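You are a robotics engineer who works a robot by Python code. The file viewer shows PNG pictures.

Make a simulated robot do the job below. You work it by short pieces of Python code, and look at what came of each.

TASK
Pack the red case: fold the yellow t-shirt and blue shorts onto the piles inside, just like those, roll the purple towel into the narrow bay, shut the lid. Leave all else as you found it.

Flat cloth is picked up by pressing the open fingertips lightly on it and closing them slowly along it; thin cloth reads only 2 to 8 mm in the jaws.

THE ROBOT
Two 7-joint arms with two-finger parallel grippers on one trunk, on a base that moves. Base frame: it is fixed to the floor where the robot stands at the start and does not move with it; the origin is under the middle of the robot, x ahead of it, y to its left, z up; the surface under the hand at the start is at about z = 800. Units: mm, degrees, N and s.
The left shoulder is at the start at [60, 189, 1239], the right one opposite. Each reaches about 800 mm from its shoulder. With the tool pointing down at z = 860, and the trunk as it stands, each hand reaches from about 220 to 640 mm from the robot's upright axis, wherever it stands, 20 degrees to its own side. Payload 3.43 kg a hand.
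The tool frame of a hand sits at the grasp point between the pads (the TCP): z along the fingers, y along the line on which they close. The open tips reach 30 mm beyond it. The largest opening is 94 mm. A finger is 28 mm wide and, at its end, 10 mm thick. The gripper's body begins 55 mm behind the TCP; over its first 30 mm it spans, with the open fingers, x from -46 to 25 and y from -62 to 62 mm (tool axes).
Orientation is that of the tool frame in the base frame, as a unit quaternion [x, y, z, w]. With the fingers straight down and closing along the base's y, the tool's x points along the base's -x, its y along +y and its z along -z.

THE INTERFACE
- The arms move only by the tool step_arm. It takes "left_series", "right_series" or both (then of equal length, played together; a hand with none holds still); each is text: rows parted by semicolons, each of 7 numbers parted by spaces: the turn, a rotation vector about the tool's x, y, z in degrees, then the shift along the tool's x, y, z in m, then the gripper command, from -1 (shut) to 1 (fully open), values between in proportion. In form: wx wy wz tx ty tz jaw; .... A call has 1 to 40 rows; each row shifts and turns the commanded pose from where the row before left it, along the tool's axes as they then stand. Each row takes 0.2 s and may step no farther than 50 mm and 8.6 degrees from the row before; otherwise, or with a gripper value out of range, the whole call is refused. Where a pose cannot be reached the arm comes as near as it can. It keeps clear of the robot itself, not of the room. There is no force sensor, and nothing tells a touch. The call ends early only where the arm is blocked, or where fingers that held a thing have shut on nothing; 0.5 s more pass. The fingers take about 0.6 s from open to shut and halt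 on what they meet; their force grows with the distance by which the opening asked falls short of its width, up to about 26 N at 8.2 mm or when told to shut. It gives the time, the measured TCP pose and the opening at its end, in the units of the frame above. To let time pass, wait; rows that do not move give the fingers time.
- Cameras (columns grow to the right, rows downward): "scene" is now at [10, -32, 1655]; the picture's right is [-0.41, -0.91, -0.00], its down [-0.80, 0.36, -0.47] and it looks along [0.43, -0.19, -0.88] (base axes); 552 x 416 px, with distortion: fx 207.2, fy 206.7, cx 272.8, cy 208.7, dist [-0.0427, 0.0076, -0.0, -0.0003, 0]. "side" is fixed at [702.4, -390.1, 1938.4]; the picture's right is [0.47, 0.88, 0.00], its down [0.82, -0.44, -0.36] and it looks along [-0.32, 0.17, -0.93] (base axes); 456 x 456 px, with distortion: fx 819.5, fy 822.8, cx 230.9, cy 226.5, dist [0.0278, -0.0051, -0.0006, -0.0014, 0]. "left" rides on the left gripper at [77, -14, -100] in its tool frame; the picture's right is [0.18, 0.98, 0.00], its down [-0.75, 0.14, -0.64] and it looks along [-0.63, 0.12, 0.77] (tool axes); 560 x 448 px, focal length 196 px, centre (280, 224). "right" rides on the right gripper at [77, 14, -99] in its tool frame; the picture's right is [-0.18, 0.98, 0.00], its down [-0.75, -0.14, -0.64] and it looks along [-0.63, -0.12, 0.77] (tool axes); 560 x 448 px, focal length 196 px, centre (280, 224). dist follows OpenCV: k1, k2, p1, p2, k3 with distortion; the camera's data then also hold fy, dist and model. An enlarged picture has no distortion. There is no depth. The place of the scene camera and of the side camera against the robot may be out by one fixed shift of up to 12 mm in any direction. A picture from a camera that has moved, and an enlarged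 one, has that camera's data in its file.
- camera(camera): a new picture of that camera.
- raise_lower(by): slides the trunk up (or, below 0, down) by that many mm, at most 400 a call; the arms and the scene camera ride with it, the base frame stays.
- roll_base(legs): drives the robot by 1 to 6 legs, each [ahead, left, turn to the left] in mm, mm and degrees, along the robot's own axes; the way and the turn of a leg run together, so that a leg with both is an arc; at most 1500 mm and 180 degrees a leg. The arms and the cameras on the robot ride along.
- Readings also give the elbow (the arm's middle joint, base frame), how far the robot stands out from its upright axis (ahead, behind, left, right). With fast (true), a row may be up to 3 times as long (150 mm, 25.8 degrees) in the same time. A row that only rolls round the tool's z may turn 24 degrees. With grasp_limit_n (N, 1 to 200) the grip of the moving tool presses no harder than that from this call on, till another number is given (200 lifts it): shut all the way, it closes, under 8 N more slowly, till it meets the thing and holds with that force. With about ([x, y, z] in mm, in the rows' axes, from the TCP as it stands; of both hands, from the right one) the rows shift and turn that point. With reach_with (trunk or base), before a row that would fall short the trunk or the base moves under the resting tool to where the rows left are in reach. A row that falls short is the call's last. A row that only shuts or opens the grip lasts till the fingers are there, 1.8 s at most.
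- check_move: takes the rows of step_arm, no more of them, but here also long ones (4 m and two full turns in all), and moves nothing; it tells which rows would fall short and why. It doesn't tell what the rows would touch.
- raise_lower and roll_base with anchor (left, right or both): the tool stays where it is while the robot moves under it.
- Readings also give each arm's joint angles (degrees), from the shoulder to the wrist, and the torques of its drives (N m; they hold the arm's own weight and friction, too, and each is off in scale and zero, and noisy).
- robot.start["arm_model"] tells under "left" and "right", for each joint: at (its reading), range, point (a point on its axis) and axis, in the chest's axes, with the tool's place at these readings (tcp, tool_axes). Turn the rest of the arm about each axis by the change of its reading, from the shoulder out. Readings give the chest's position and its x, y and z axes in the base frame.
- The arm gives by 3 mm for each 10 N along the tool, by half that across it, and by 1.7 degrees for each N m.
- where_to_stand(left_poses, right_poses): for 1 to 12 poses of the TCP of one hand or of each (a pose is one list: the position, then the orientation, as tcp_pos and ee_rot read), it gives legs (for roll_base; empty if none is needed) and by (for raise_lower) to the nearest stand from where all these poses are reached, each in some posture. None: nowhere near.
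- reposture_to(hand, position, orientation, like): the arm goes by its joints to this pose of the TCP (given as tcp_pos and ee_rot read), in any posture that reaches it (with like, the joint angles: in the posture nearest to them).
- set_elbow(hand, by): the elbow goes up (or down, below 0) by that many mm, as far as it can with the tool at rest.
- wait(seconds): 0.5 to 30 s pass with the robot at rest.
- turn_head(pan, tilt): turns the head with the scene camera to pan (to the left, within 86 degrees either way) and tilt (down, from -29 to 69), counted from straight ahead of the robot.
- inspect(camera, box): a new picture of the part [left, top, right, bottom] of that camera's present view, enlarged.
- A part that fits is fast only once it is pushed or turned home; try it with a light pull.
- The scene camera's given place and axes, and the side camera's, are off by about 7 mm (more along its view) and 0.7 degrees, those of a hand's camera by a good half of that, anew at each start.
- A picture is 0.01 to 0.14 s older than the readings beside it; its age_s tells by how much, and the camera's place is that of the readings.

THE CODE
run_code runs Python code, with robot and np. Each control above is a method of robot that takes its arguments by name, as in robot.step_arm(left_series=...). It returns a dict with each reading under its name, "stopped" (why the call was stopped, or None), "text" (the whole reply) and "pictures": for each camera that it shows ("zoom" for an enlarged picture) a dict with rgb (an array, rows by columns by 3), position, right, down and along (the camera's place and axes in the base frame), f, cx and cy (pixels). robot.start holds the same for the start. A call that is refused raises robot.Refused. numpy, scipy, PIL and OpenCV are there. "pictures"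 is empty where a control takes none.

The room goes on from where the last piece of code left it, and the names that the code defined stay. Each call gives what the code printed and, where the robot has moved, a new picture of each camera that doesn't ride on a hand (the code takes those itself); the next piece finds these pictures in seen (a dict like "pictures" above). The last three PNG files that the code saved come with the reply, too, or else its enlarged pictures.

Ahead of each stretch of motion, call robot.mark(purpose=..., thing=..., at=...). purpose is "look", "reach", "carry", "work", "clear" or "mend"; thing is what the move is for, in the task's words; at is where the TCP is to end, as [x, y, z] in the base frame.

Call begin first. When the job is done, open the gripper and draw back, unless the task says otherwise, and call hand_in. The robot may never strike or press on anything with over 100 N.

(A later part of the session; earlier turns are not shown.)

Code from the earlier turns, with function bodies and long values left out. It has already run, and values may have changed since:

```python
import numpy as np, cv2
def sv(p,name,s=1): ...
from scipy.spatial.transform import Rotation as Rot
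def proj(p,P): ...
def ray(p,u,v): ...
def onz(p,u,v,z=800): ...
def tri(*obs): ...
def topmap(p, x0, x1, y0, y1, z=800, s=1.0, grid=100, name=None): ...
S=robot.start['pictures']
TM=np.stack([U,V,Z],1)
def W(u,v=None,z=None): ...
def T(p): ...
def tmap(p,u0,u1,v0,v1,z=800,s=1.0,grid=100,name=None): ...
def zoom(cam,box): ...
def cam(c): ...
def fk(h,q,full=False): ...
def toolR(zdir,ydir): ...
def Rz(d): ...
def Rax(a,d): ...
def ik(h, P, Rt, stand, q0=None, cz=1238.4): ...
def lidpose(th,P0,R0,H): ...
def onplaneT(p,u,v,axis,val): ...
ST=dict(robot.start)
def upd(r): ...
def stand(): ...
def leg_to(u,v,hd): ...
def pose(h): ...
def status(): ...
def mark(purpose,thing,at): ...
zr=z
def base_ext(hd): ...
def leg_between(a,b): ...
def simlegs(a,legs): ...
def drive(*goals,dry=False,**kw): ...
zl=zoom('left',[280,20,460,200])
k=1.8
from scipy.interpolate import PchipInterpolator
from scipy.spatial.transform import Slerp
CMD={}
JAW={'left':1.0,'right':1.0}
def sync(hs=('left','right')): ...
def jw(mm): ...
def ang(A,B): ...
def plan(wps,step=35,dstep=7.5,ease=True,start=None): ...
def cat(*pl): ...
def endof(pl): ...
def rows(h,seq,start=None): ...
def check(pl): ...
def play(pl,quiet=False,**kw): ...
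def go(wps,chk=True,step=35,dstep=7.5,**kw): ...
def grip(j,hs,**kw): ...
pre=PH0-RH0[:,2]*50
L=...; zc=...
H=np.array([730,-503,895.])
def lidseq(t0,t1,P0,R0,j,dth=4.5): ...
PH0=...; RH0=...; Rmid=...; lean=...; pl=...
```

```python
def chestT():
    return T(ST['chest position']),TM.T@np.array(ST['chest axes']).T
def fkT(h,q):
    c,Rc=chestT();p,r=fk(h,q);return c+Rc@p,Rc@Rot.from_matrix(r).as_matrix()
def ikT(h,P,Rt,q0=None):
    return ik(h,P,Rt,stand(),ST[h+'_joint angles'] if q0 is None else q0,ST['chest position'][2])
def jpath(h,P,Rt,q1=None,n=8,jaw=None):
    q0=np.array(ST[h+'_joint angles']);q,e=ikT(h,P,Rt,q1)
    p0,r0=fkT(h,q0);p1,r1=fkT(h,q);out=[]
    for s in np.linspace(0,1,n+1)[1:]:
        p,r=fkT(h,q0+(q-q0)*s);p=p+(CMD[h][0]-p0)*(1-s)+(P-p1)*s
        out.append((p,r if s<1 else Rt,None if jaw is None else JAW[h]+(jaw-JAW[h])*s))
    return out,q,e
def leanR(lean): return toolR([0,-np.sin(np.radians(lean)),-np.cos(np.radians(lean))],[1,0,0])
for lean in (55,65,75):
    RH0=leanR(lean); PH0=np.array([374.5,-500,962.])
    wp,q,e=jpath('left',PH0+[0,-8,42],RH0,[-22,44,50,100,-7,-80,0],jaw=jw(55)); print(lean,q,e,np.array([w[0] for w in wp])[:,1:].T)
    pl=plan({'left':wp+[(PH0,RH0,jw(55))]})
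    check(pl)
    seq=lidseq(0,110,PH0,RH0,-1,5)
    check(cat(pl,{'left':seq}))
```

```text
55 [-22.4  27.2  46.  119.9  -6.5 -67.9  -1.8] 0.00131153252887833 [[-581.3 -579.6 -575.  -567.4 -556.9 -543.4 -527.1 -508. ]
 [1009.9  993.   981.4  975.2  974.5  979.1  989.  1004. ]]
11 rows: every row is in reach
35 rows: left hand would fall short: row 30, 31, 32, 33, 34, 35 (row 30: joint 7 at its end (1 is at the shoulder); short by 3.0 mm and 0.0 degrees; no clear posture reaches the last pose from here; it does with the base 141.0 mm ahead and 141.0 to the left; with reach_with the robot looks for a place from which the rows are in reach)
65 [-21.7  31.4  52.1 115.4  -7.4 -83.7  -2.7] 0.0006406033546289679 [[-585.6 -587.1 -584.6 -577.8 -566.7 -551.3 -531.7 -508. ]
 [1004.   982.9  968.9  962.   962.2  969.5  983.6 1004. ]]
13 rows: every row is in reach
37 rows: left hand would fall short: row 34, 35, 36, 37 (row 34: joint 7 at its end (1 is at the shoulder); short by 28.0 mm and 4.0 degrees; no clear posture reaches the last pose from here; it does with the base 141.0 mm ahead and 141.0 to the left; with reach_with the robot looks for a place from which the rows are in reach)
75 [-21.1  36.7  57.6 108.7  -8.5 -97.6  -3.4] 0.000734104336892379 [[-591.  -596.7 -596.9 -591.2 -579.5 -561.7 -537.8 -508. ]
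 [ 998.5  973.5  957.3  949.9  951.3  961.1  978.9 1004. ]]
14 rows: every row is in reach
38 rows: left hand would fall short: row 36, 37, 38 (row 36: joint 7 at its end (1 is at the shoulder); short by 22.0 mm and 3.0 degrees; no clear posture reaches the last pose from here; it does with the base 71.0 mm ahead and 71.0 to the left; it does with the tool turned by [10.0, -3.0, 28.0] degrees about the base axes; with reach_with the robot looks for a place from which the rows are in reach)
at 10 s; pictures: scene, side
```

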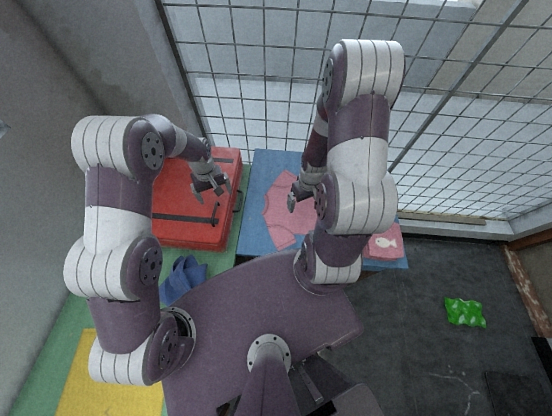

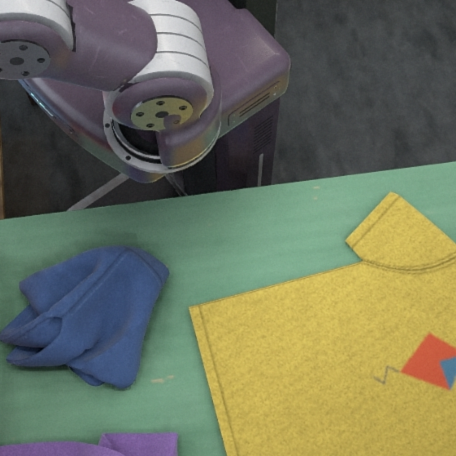

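```python
RH0=leanR(76); PH0=np.array([374.5,-499,963.])
wp,q,e=jpath('left',PH0+[0,-8,38],RH0,[-22,44,50,100,-7,-80,0],jaw=jw(55))
wp=[(np.array([p[0],p[1],1032+(1001-1032)*(i+1)/8]),r,j) for i,(p,r,j) in enumerate(wp)]
for i in range(8):
    wp[i][0][1]=-580+(-507+580)*((i+1)/8)**1.6
pl=plan({'left':wp})
if check(cat(pl,{'left':[(PH0,RH0,0)]+lidseq(0,98,PH0,RH0,-1,5)})):
    mark('reach','lid of the red case',PH0); play(pl)
    L=cam('left');sv(L,'a.png',1.6); zc=zoom('scene',[165,185,255,275]); sv(zc,'b.png',1.6)
```

```text
35 rows: every row is in reach
left at [ 374.8 -505.5 1001.4] err [0.3 1.5 0.4] ang 0.2 w 55.8 q [-19.9, 44.0, 50.2, 113.8, -9.8, -103.6, -4.7] t 12.6
at 13 s; pictures: scene, side, a.png, b.png
```

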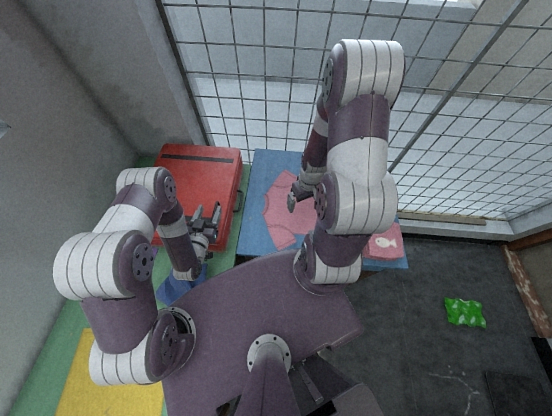

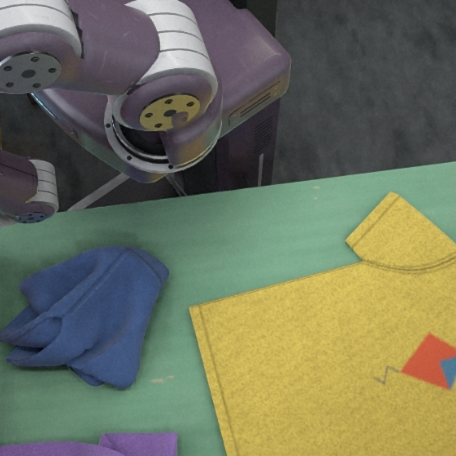

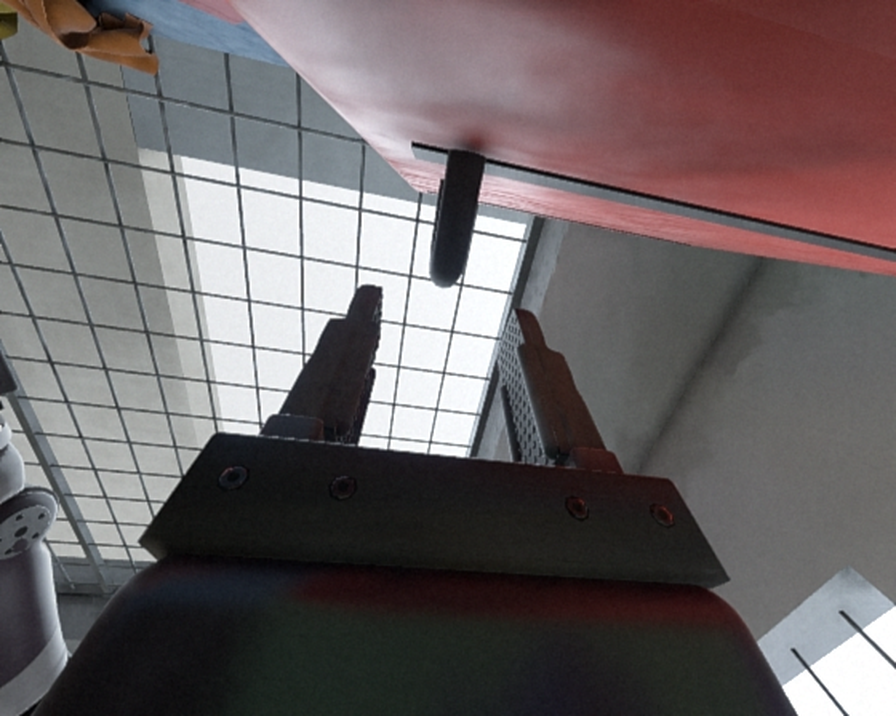

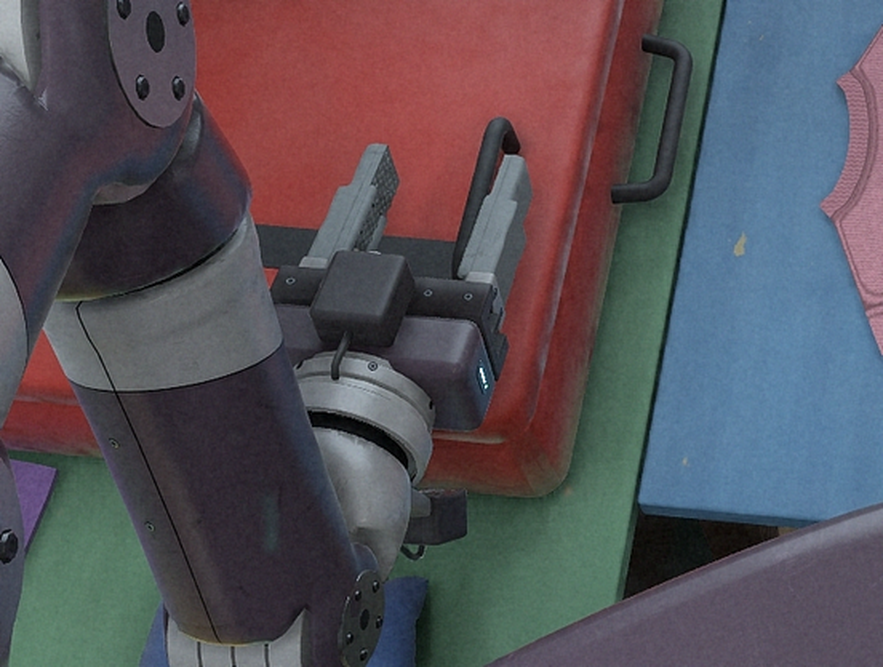

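```python
print(T(L['position']),onplaneT(L,466/1.6,153/1.6,1,-486),onplaneT(L,444/1.6,287/1.6,1,-502))
print(T(tri((L,413/1.6,143/1.6),(zl,343/1.8,271/1.8))[0]))
```

```text
[ 359.8 -390.7  950.1] [ 366.6 -486.   936.8] [ 368.2 -502.   975.3]
[ 354.5 -500.5  935.7]
at 13 s; pictures: none, as the robot has not moved
```

```python
PH0=np.array([370,-499,967.]); H=np.array([726,-499,898.])
mark('reach','lid of the red case',PH0)
go({'left':[(PH0,RH0,jw(50))]},step=20)
grip(-1,['left'])
mark('work','lid of the red case',lidpose(30,PH0,RH0,H)[0])
play({'left':lidseq(0,30,PH0,RH0,-1,3.5)})
print(ST['left_joint torques'])
L=cam('left');sv(L,'a.png',1.6); zc=zoom('scene',[130,130,270,270]); sv(zc,'b.png',1.8)
```

```text
3 rows: every row is in reach
left at [ 370.3 -496.9  968.4] err [0.3 2.1 1.4] ang 0.1 w 50.8 q [-21.0, 50.8, 52.5, 107.5, -8.9, -106.4, -4.6] t 14.2
left at [ 368.8 -497.   967.9] err [-1.2  2.   0.9] ang 0.2 w 13.9 q [-21.2, 50.8, 52.4, 107.5, -8.6, -106.3, -4.4] t 15.0
left at [ 452.8 -496.2 1136.1] err [0.6 2.8 0.3] ang 0.4 w 13.9 q [10.0, 19.9, 34.3, 132.5, -46.2, -82.3, 26.2] t 17.3
[-1.06, -8.67, -7.3, -1.72, -0.22, -1.79, -0.28]
at 17 s; pictures: scene, side, a.png, b.png
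```

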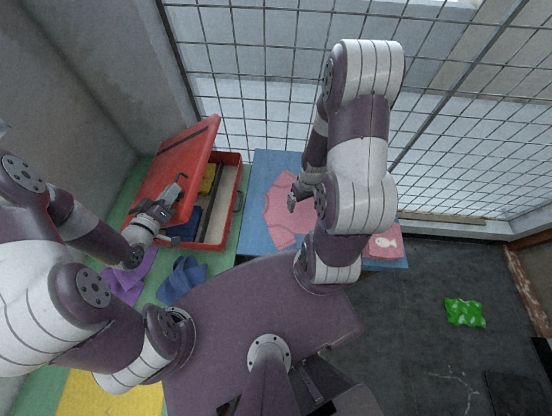

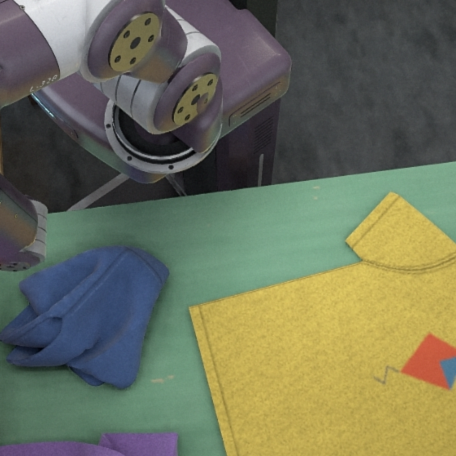

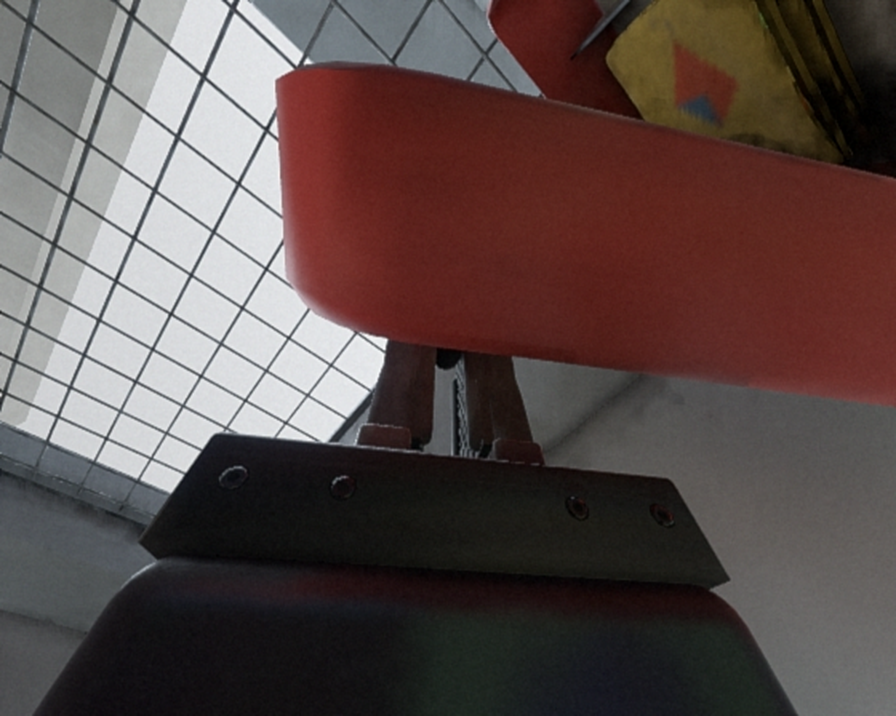

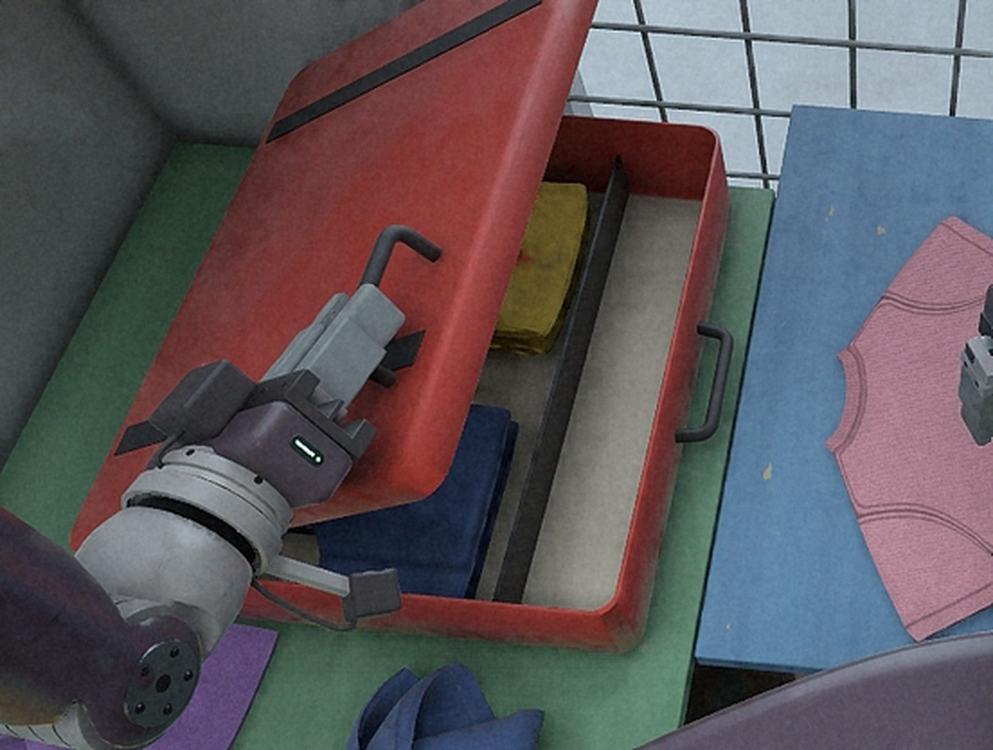

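```python
mark('work','lid of the red case',lidpose(98,PH0,RH0,H)[0])
pl={'left':lidseq(30,70,PH0,RH0,-1,4.5)}
if check(pl):
    play(pl); print(ST['left_joint torques'])
    e=np.linalg.norm(pose('left')[0]-CMD['left'][0])
    pl={'left':lidseq(70,98,PH0,RH0,-1,3.5)}
    if e<5 and check(pl):
        play(pl); print(ST['left_joint torques'])
L=cam('left');sv(L,'a.png',1.6); zc=zoom('scene',[100,120,270,290]); sv(zc,'b.png',1.8)
```

```text
11 rows: every row is in reach
left at [ 669.9 -496.6 1257.1] err [0.8 2.4 1. ] ang 0.2 w 13.9 q [37.0, 32.0, 7.8, 103.9, -84.5, -80.1, 106.6] t 20.6
[-0.09, -16.06, -12.35, -6.23, 1.67, -2.49, -0.17]
10 rows: every row is in reach
STOPPED: stopped in row 10 (left hand): the arm was blocked; the commanded pose is now the measured one
t: 23.1
left_tcp_pos: [618.6, -754.4, 1242.3]
left_ee_rot: [0.165, 0.677, -0.671, -0.253]
left_gripper_width: 13.9
left_joint angles: [43.9, 70.7, -6.4, 52.6, -87.5, -89.0, 159.9]
left_joint torques: [1.26, -23.55, -15.33, -7.37, 2.9, -1.15, -0.04]
left_elbow: [525.9, -429.9, 1329.1]
right_tcp_pos: [-151.6, -560.2, 1030.3]
right_ee_rot: [0.641, 0.767, -0.001, 0.0]
right_gripper_width: 94.1
right_joint angles: [23.1, 12.9, 26.7, 128.6, 0.3, 11.6, -24.0]
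right_joint torques: [0.75, -8.67, -6.63, -1.66, 0.0, -0.1, -0.04]
right_elbow: [-131.9, -470.1, 1494.1]
left joints allow a turn about the tool's z of: [340.0, -10.0]
trunk travel left (down, up): [-811.0, 179.0]
robot x, y, heading: [83.6, -220.4, -80.2]
stands out: [650.0, 260.0, 640.0, 350.0]
chest position: [83.1, -222.9, 1238.4]
chest axes: [[0.1684, -0.9857, -0.0025], [0.9857, 0.1684, -0.0008], [0.0012, -0.0023, 1.0]]
head pan, tilt: [-24.2, 61.8]
stopped in row 10 (left hand): the arm was blocked; the commanded pose is now the measured one
Traceback (most recent call last):
  File "code25", line 9, in <module>
    play(pl); print(ST['left_joint torques'])
    ~~~~^^^^
  File "code19", line 52, in play
    raise RuntimeError('stopped')
RuntimeError: stopped
at 23 s; pictures: scene, side
```

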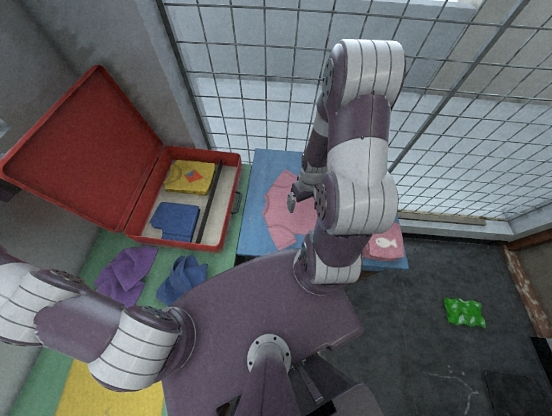

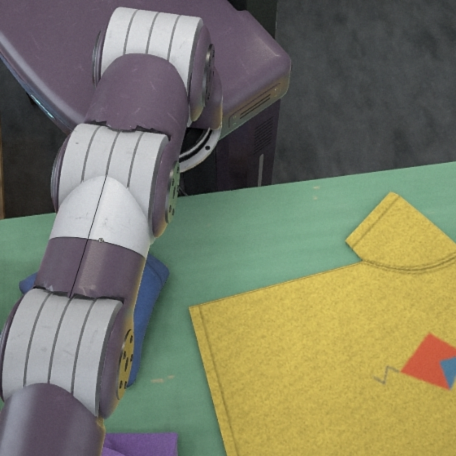

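```python
status()
zin=zoom('scene',[135,140,250,255]); sv(zin,'a.png',2)
zy=zoom('scene',[157,150,222,205]); sv(zy,'b.png',2)
zb_=zoom('scene',[143,193,208,248]); sv(zb_,'c.png',2)
```

```text
t 23.1 stand [ 153.9 -178.5  -60.2] chest z 1238.4
left [ 839.3 -497.3 1242.3] z [-0.25, -0.97, 0.03] y [-0.12, 0.0, -0.99] w 13.9 q [43.9, 70.7, -6.4, 52.6, -87.5, -89.0, 159.9]
right [  49.1 -578.3 1030.3] z [-0.0, -0.0, -1.0] y [0.86, 0.5, -0.0] w 94.1 q [23.1, 12.9, 26.7, 128.6, 0.3, 11.6, -24.0]
at 23 s; pictures: a.png, b.png, c.png
```

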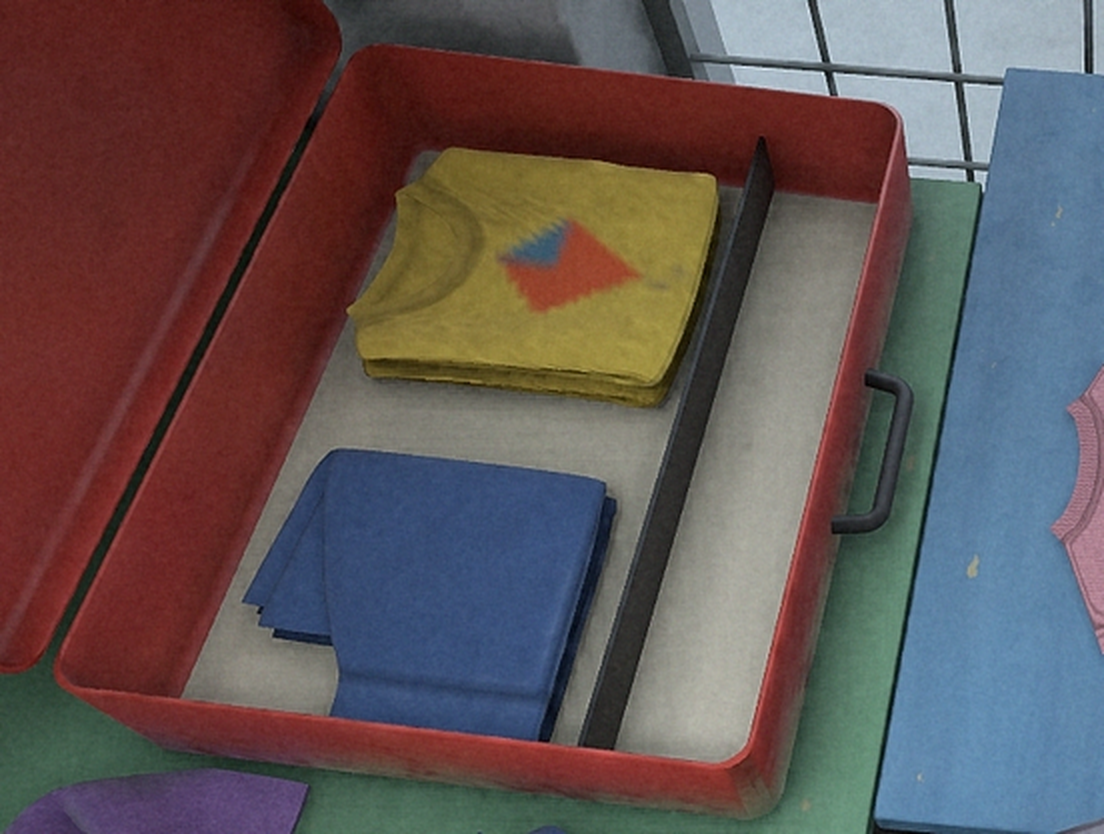

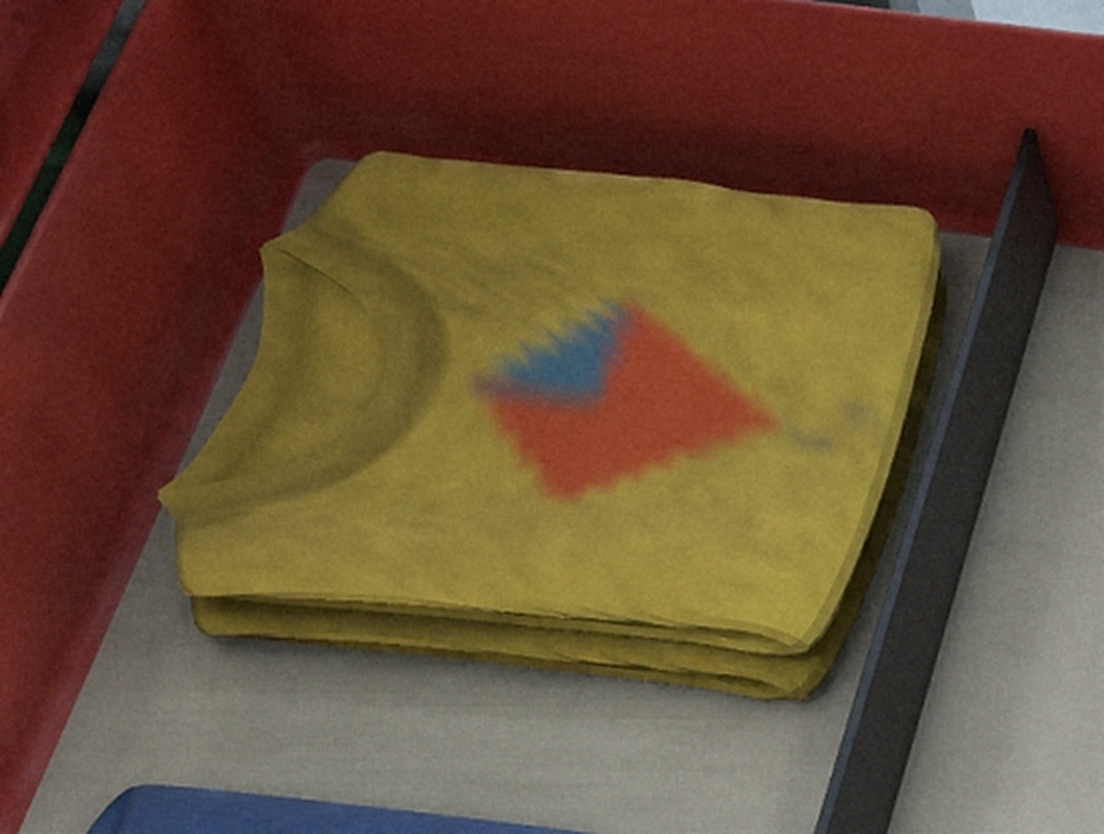

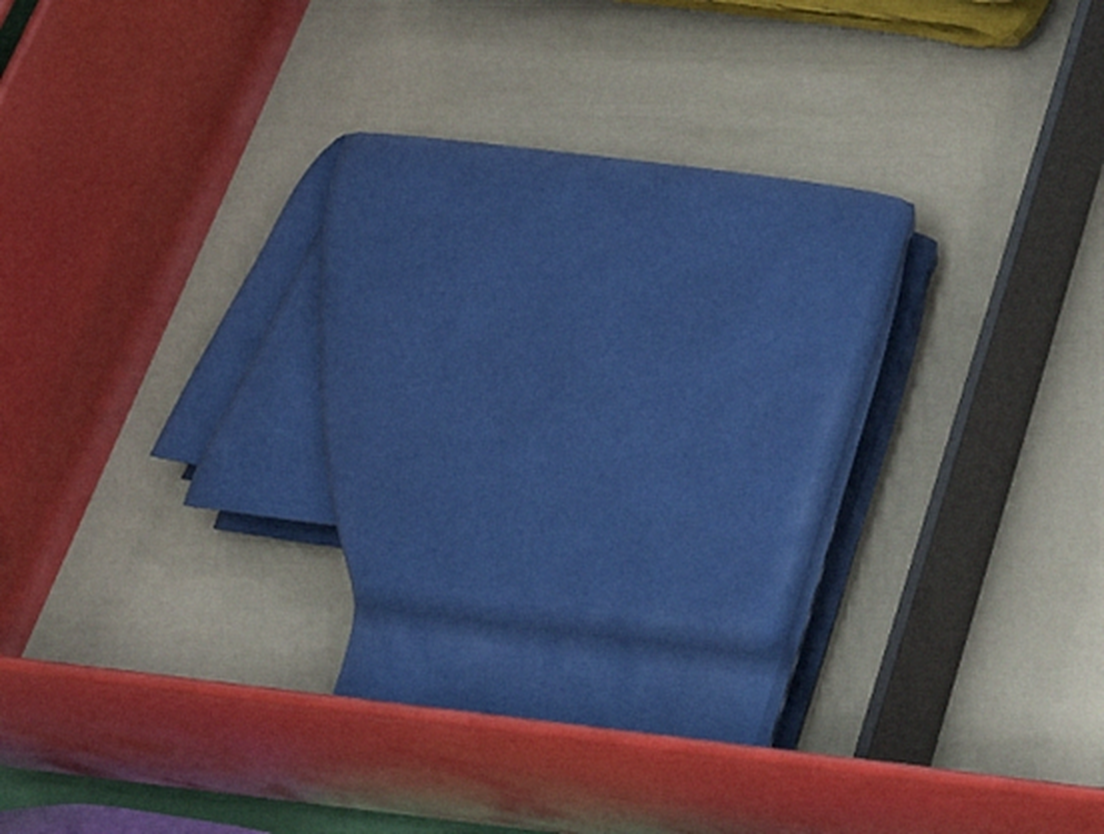

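```python
_=tmap(zin,320,760,-920,-400,z=835,s=2.0,grid=50,name='a.png')
_=tmap(zin,320,760,-920,-400,z=895,s=1.6,grid=50,name='b.png')
_=tmap(S['scene'],300,920,-160,400,z=800,s=1.6,grid=50,name='c.png')
```

```text
at 23 s; pictures: a.png, b.png, c.png
```

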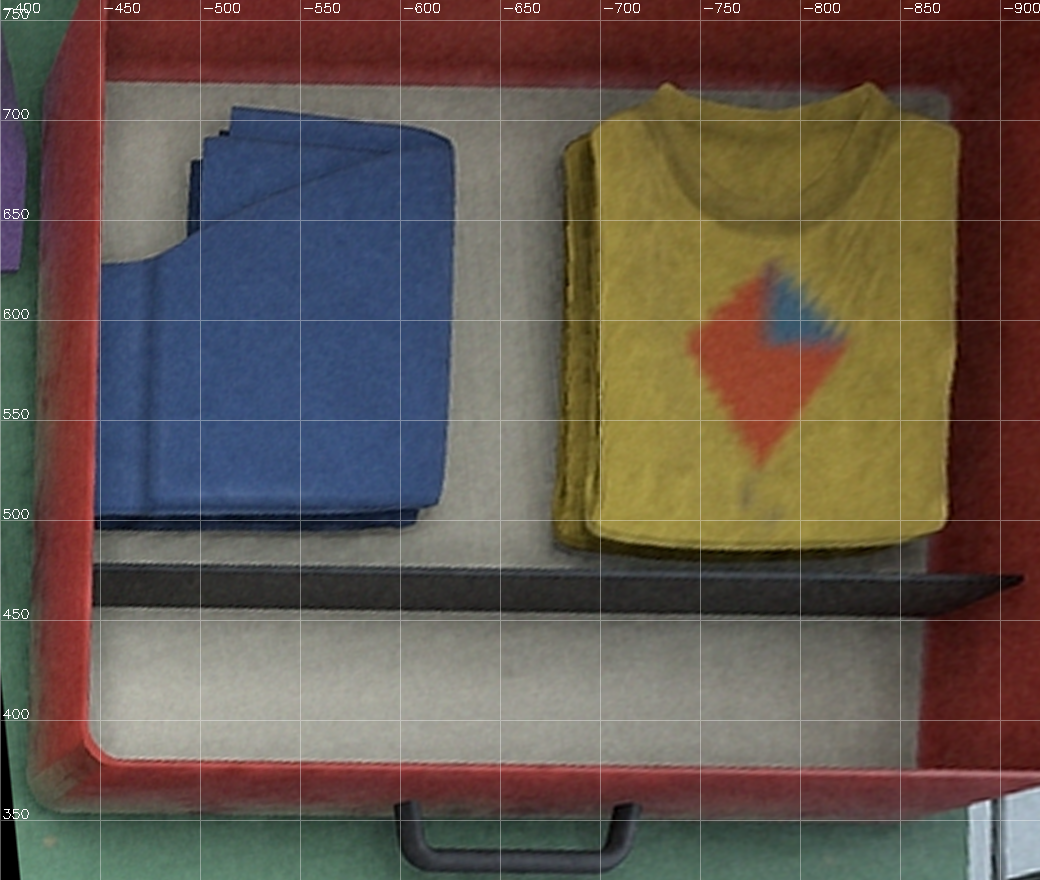

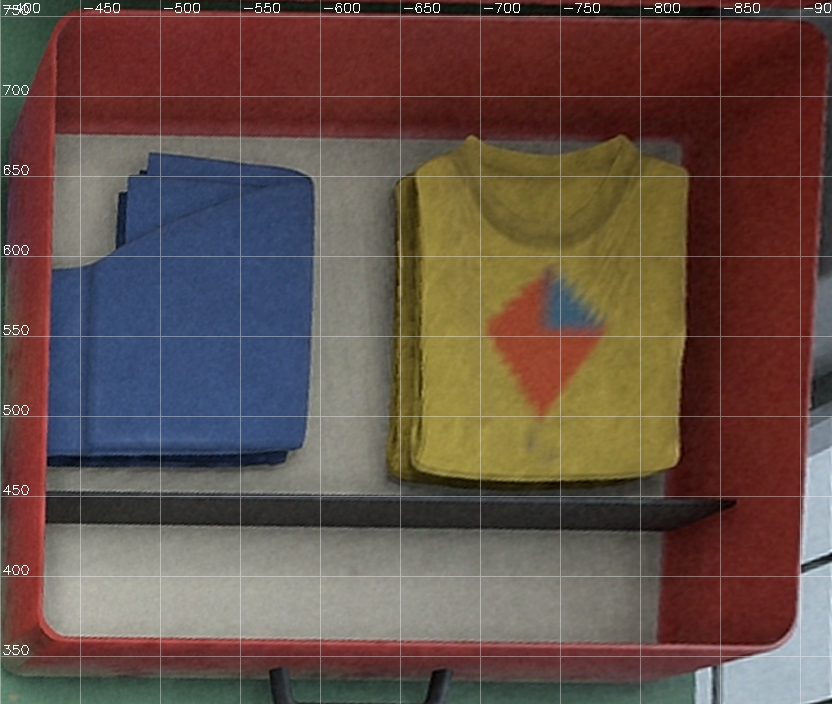

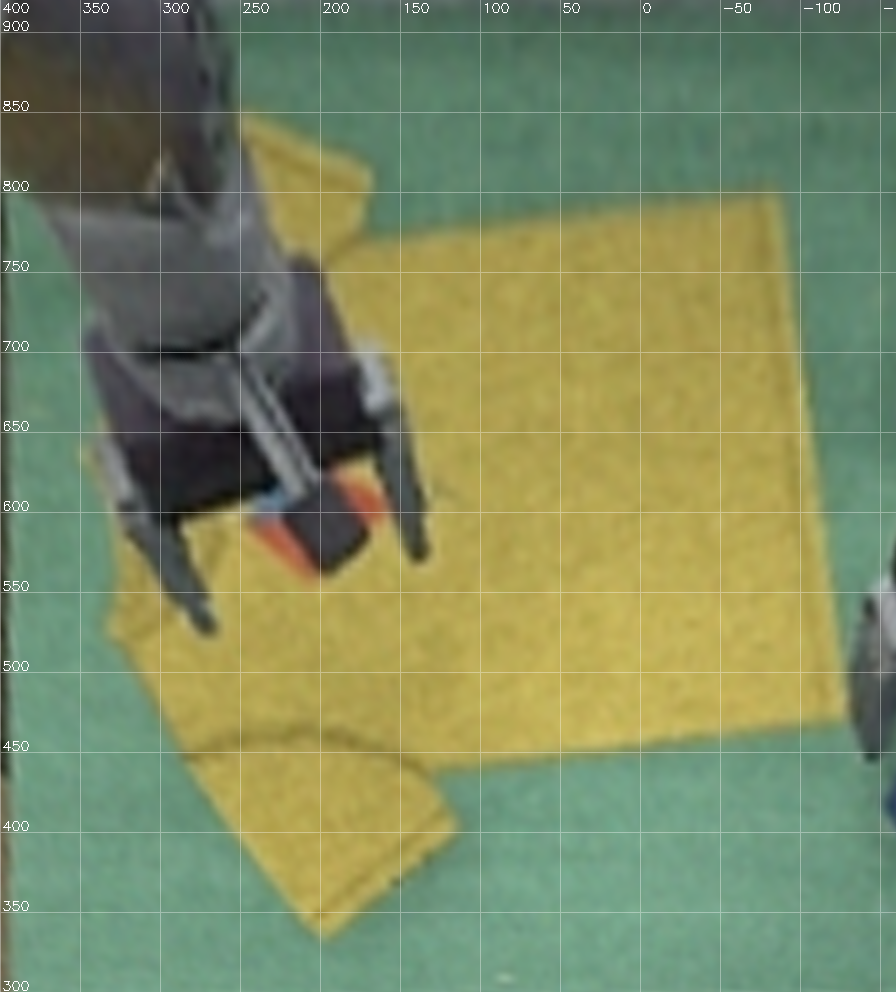

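```python
zn=zoom('scene',[130,130,270,270])
a=tmap(zc,270,520,-920,-380,z=800,s=1.8,grid=50);b=tmap(zn,270,520,-920,-380,z=800,s=1.8,grid=50)
sv(np.vstack([a,b]),'a.png')
L=cam('left');sv(L,'b.png',1.6)
zl2=zoom('scene',[0,50,200,250]);sv(zl2,'c.png',1.8)
```

```text
at 23 s; pictures: a.png, b.png, c.png
```

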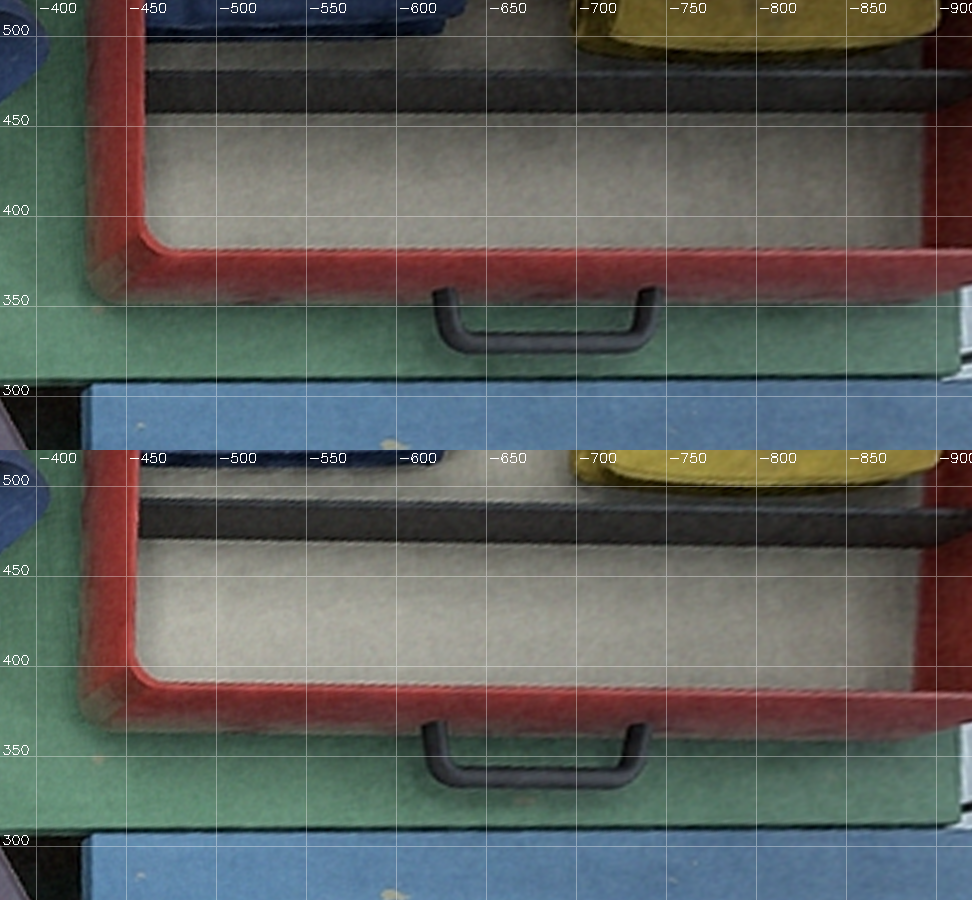

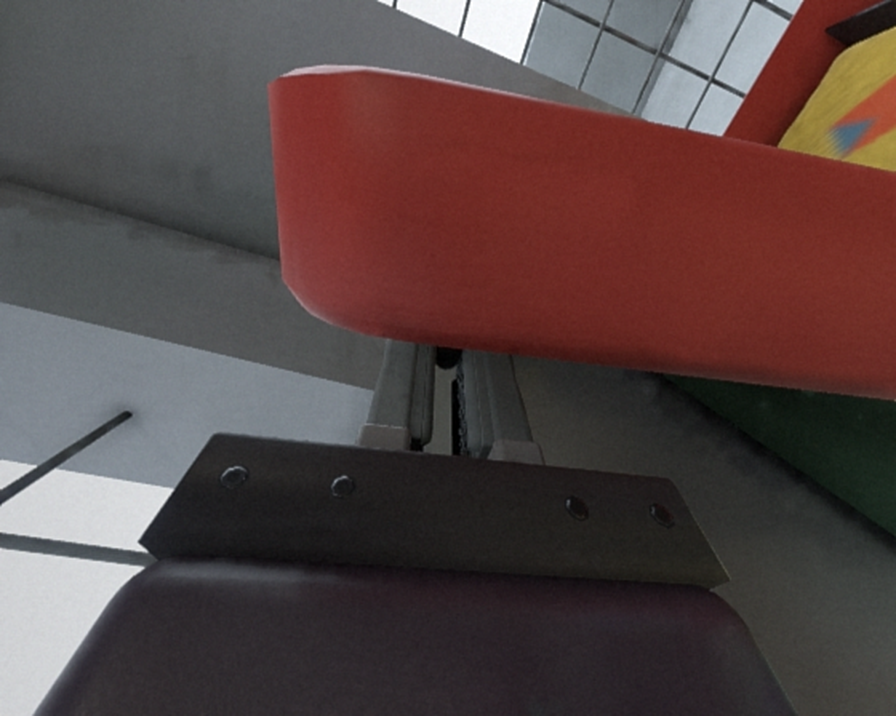

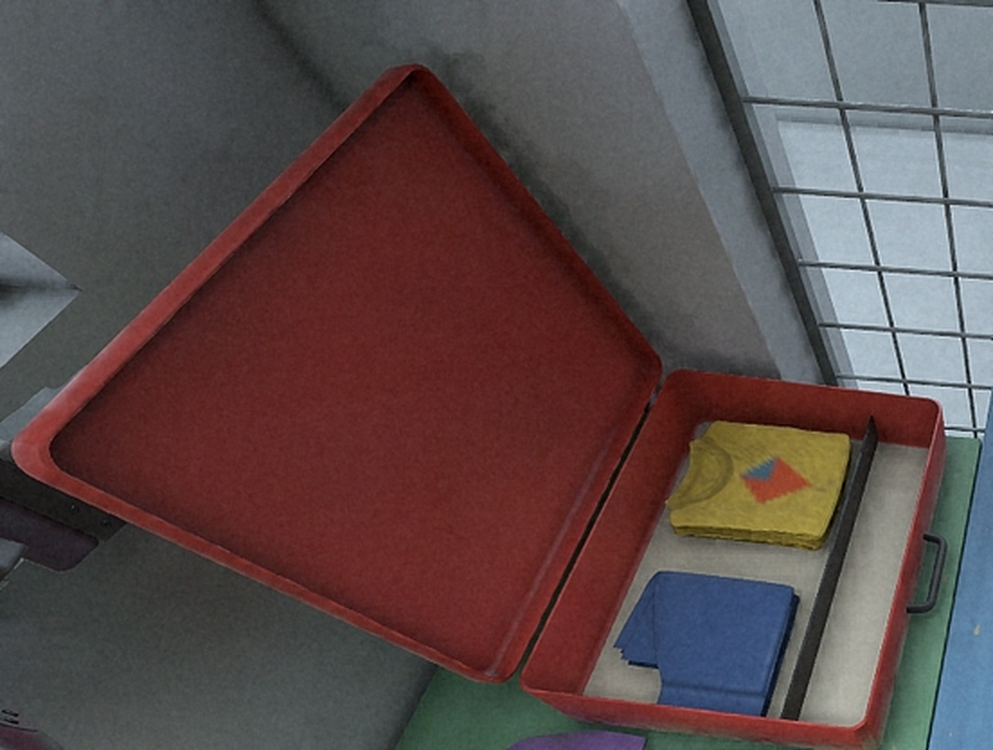

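```python
mark('clear','lid of the red case',CMD['left'][0])
P,Rr=CMD['left']
play({'left':[(P+[-2,0,0],Rr,jw(45))]})
L=cam('left');sv(L,'b.png',1.6)
zl3=zoom('scene',[0,50,200,250]);sv(zl3,'c.png',1.8)
```

```text
left at [ 837.2 -496.3 1242.7] err [-0.1  1.1  0.4] ang 0.2 w 44.9 q [43.9, 69.8, -6.1, 53.7, -87.5, -88.9, 159.2] t 24.1
at 24 s; pictures: scene, side, b.png, c.png
```

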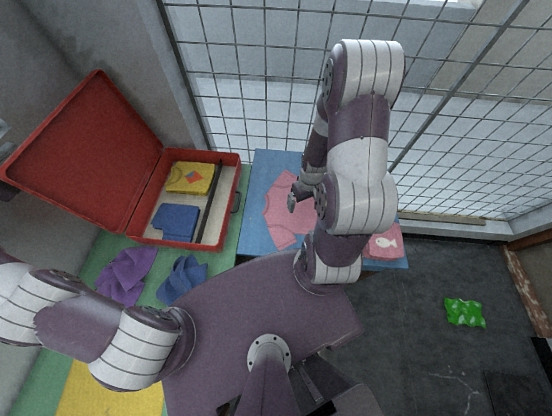

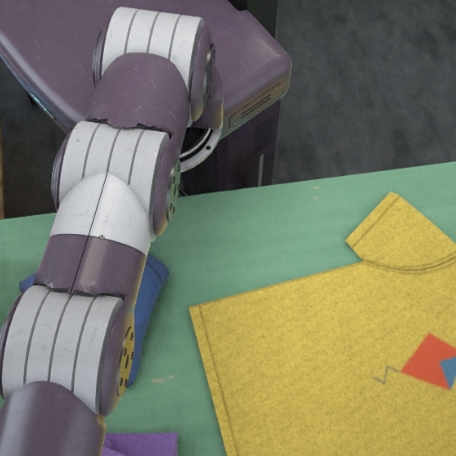

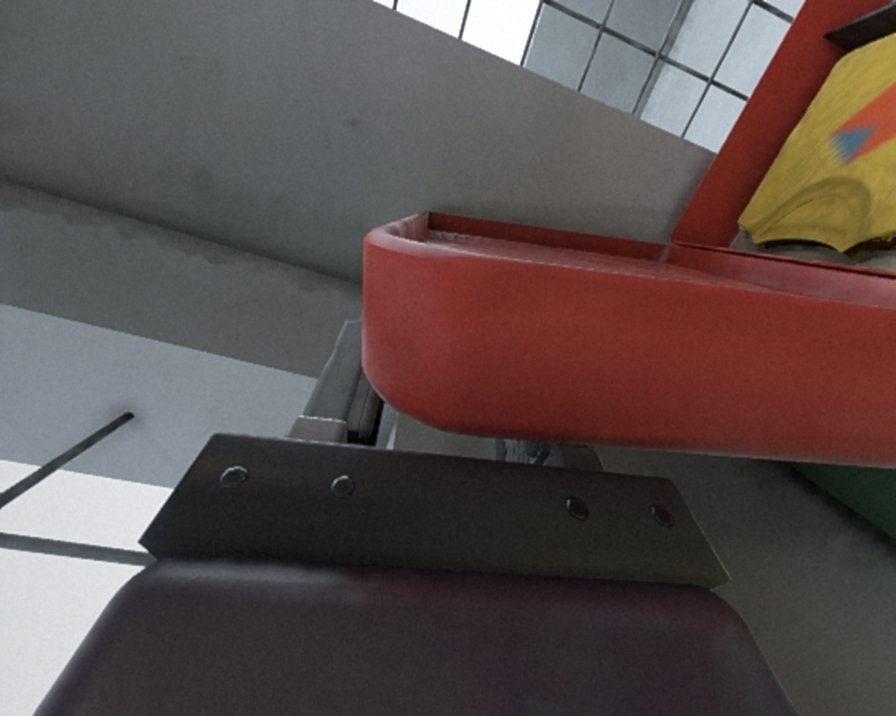

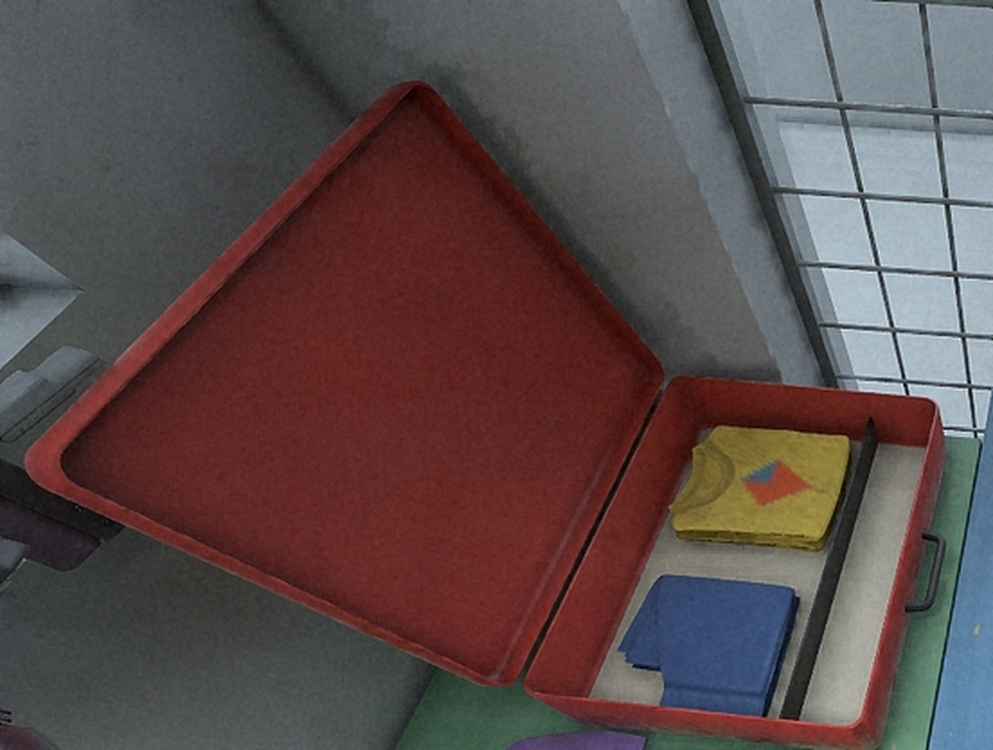

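```python
P,Rr=CMD['left']
mark('clear','lid of the red case',[815,-365,1235])
go({'left':[(P+[0,20,-3],Rr,jw(65)),(P+[-1,100,-5],Rr,jw(65)),([815,-365,1235],Rr,jw(65))]},step=22)
L=cam('left');sv(L,'b.png',1.6)
zl3=zoom('scene',[0,50,200,250]);sv(zl3,'c.png',1.8)
```

```text
8 rows: every row is in reach
left at [ 814.9 -364.1 1235.6] err [-0.1  0.9  0.6] ang 0.2 w 65.0 q [57.3, 57.9, 0.7, 71.0, -95.8, -99.7, 147.0] t 25.9
at 26 s; pictures: scene, side, b.png, c.png
```

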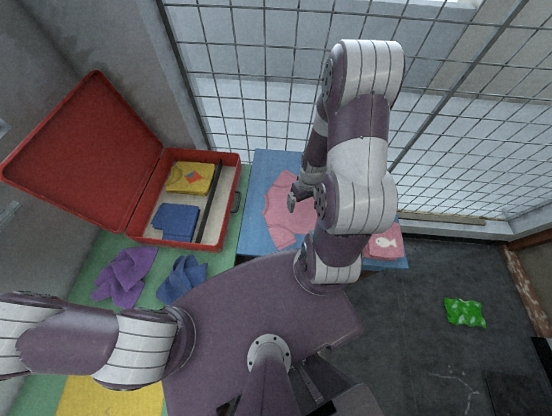

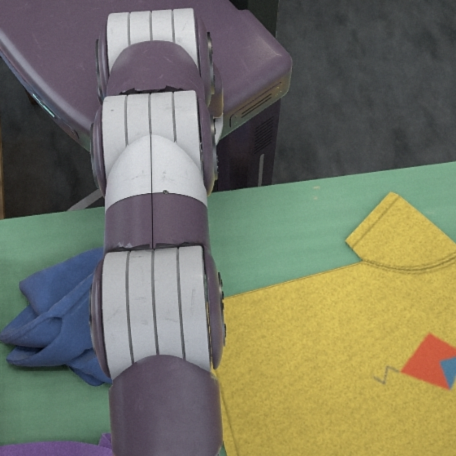

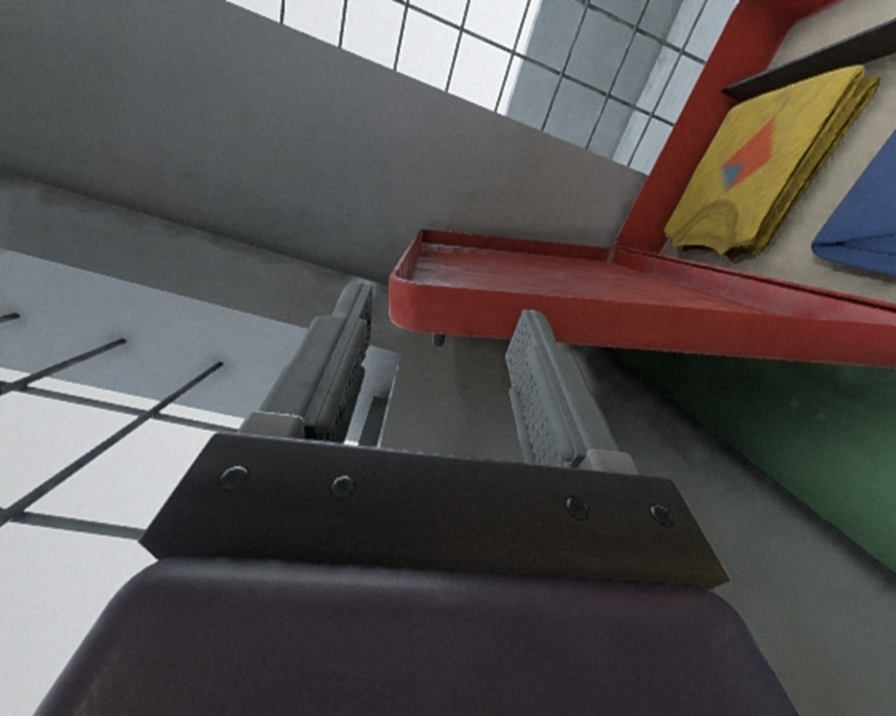

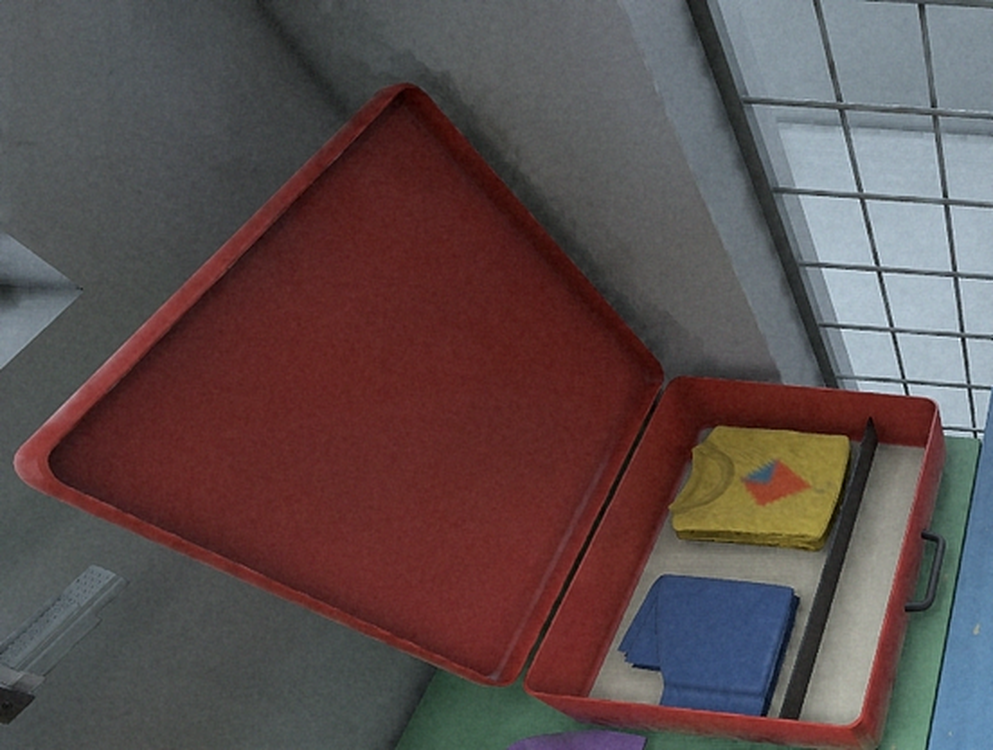

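```python
Llid=L
zl_y=zoom('left',[400,25,560,175]);sv(zl_y,'a.png',2)
zl_lid=zoom('left',[225,125,325,235]);sv(zl_lid,'b.png',1.6)
zin=zoom('scene',[135,140,250,255]); SCcase=cam('scene')
zy=zoom('scene',[160,160,220,205]); sv(zy,'c.png',2)
print(T(L['position']))
```

```text
[ 766.4 -249.2 1255.8]
at 26 s; pictures: a.png, b.png, c.png
```

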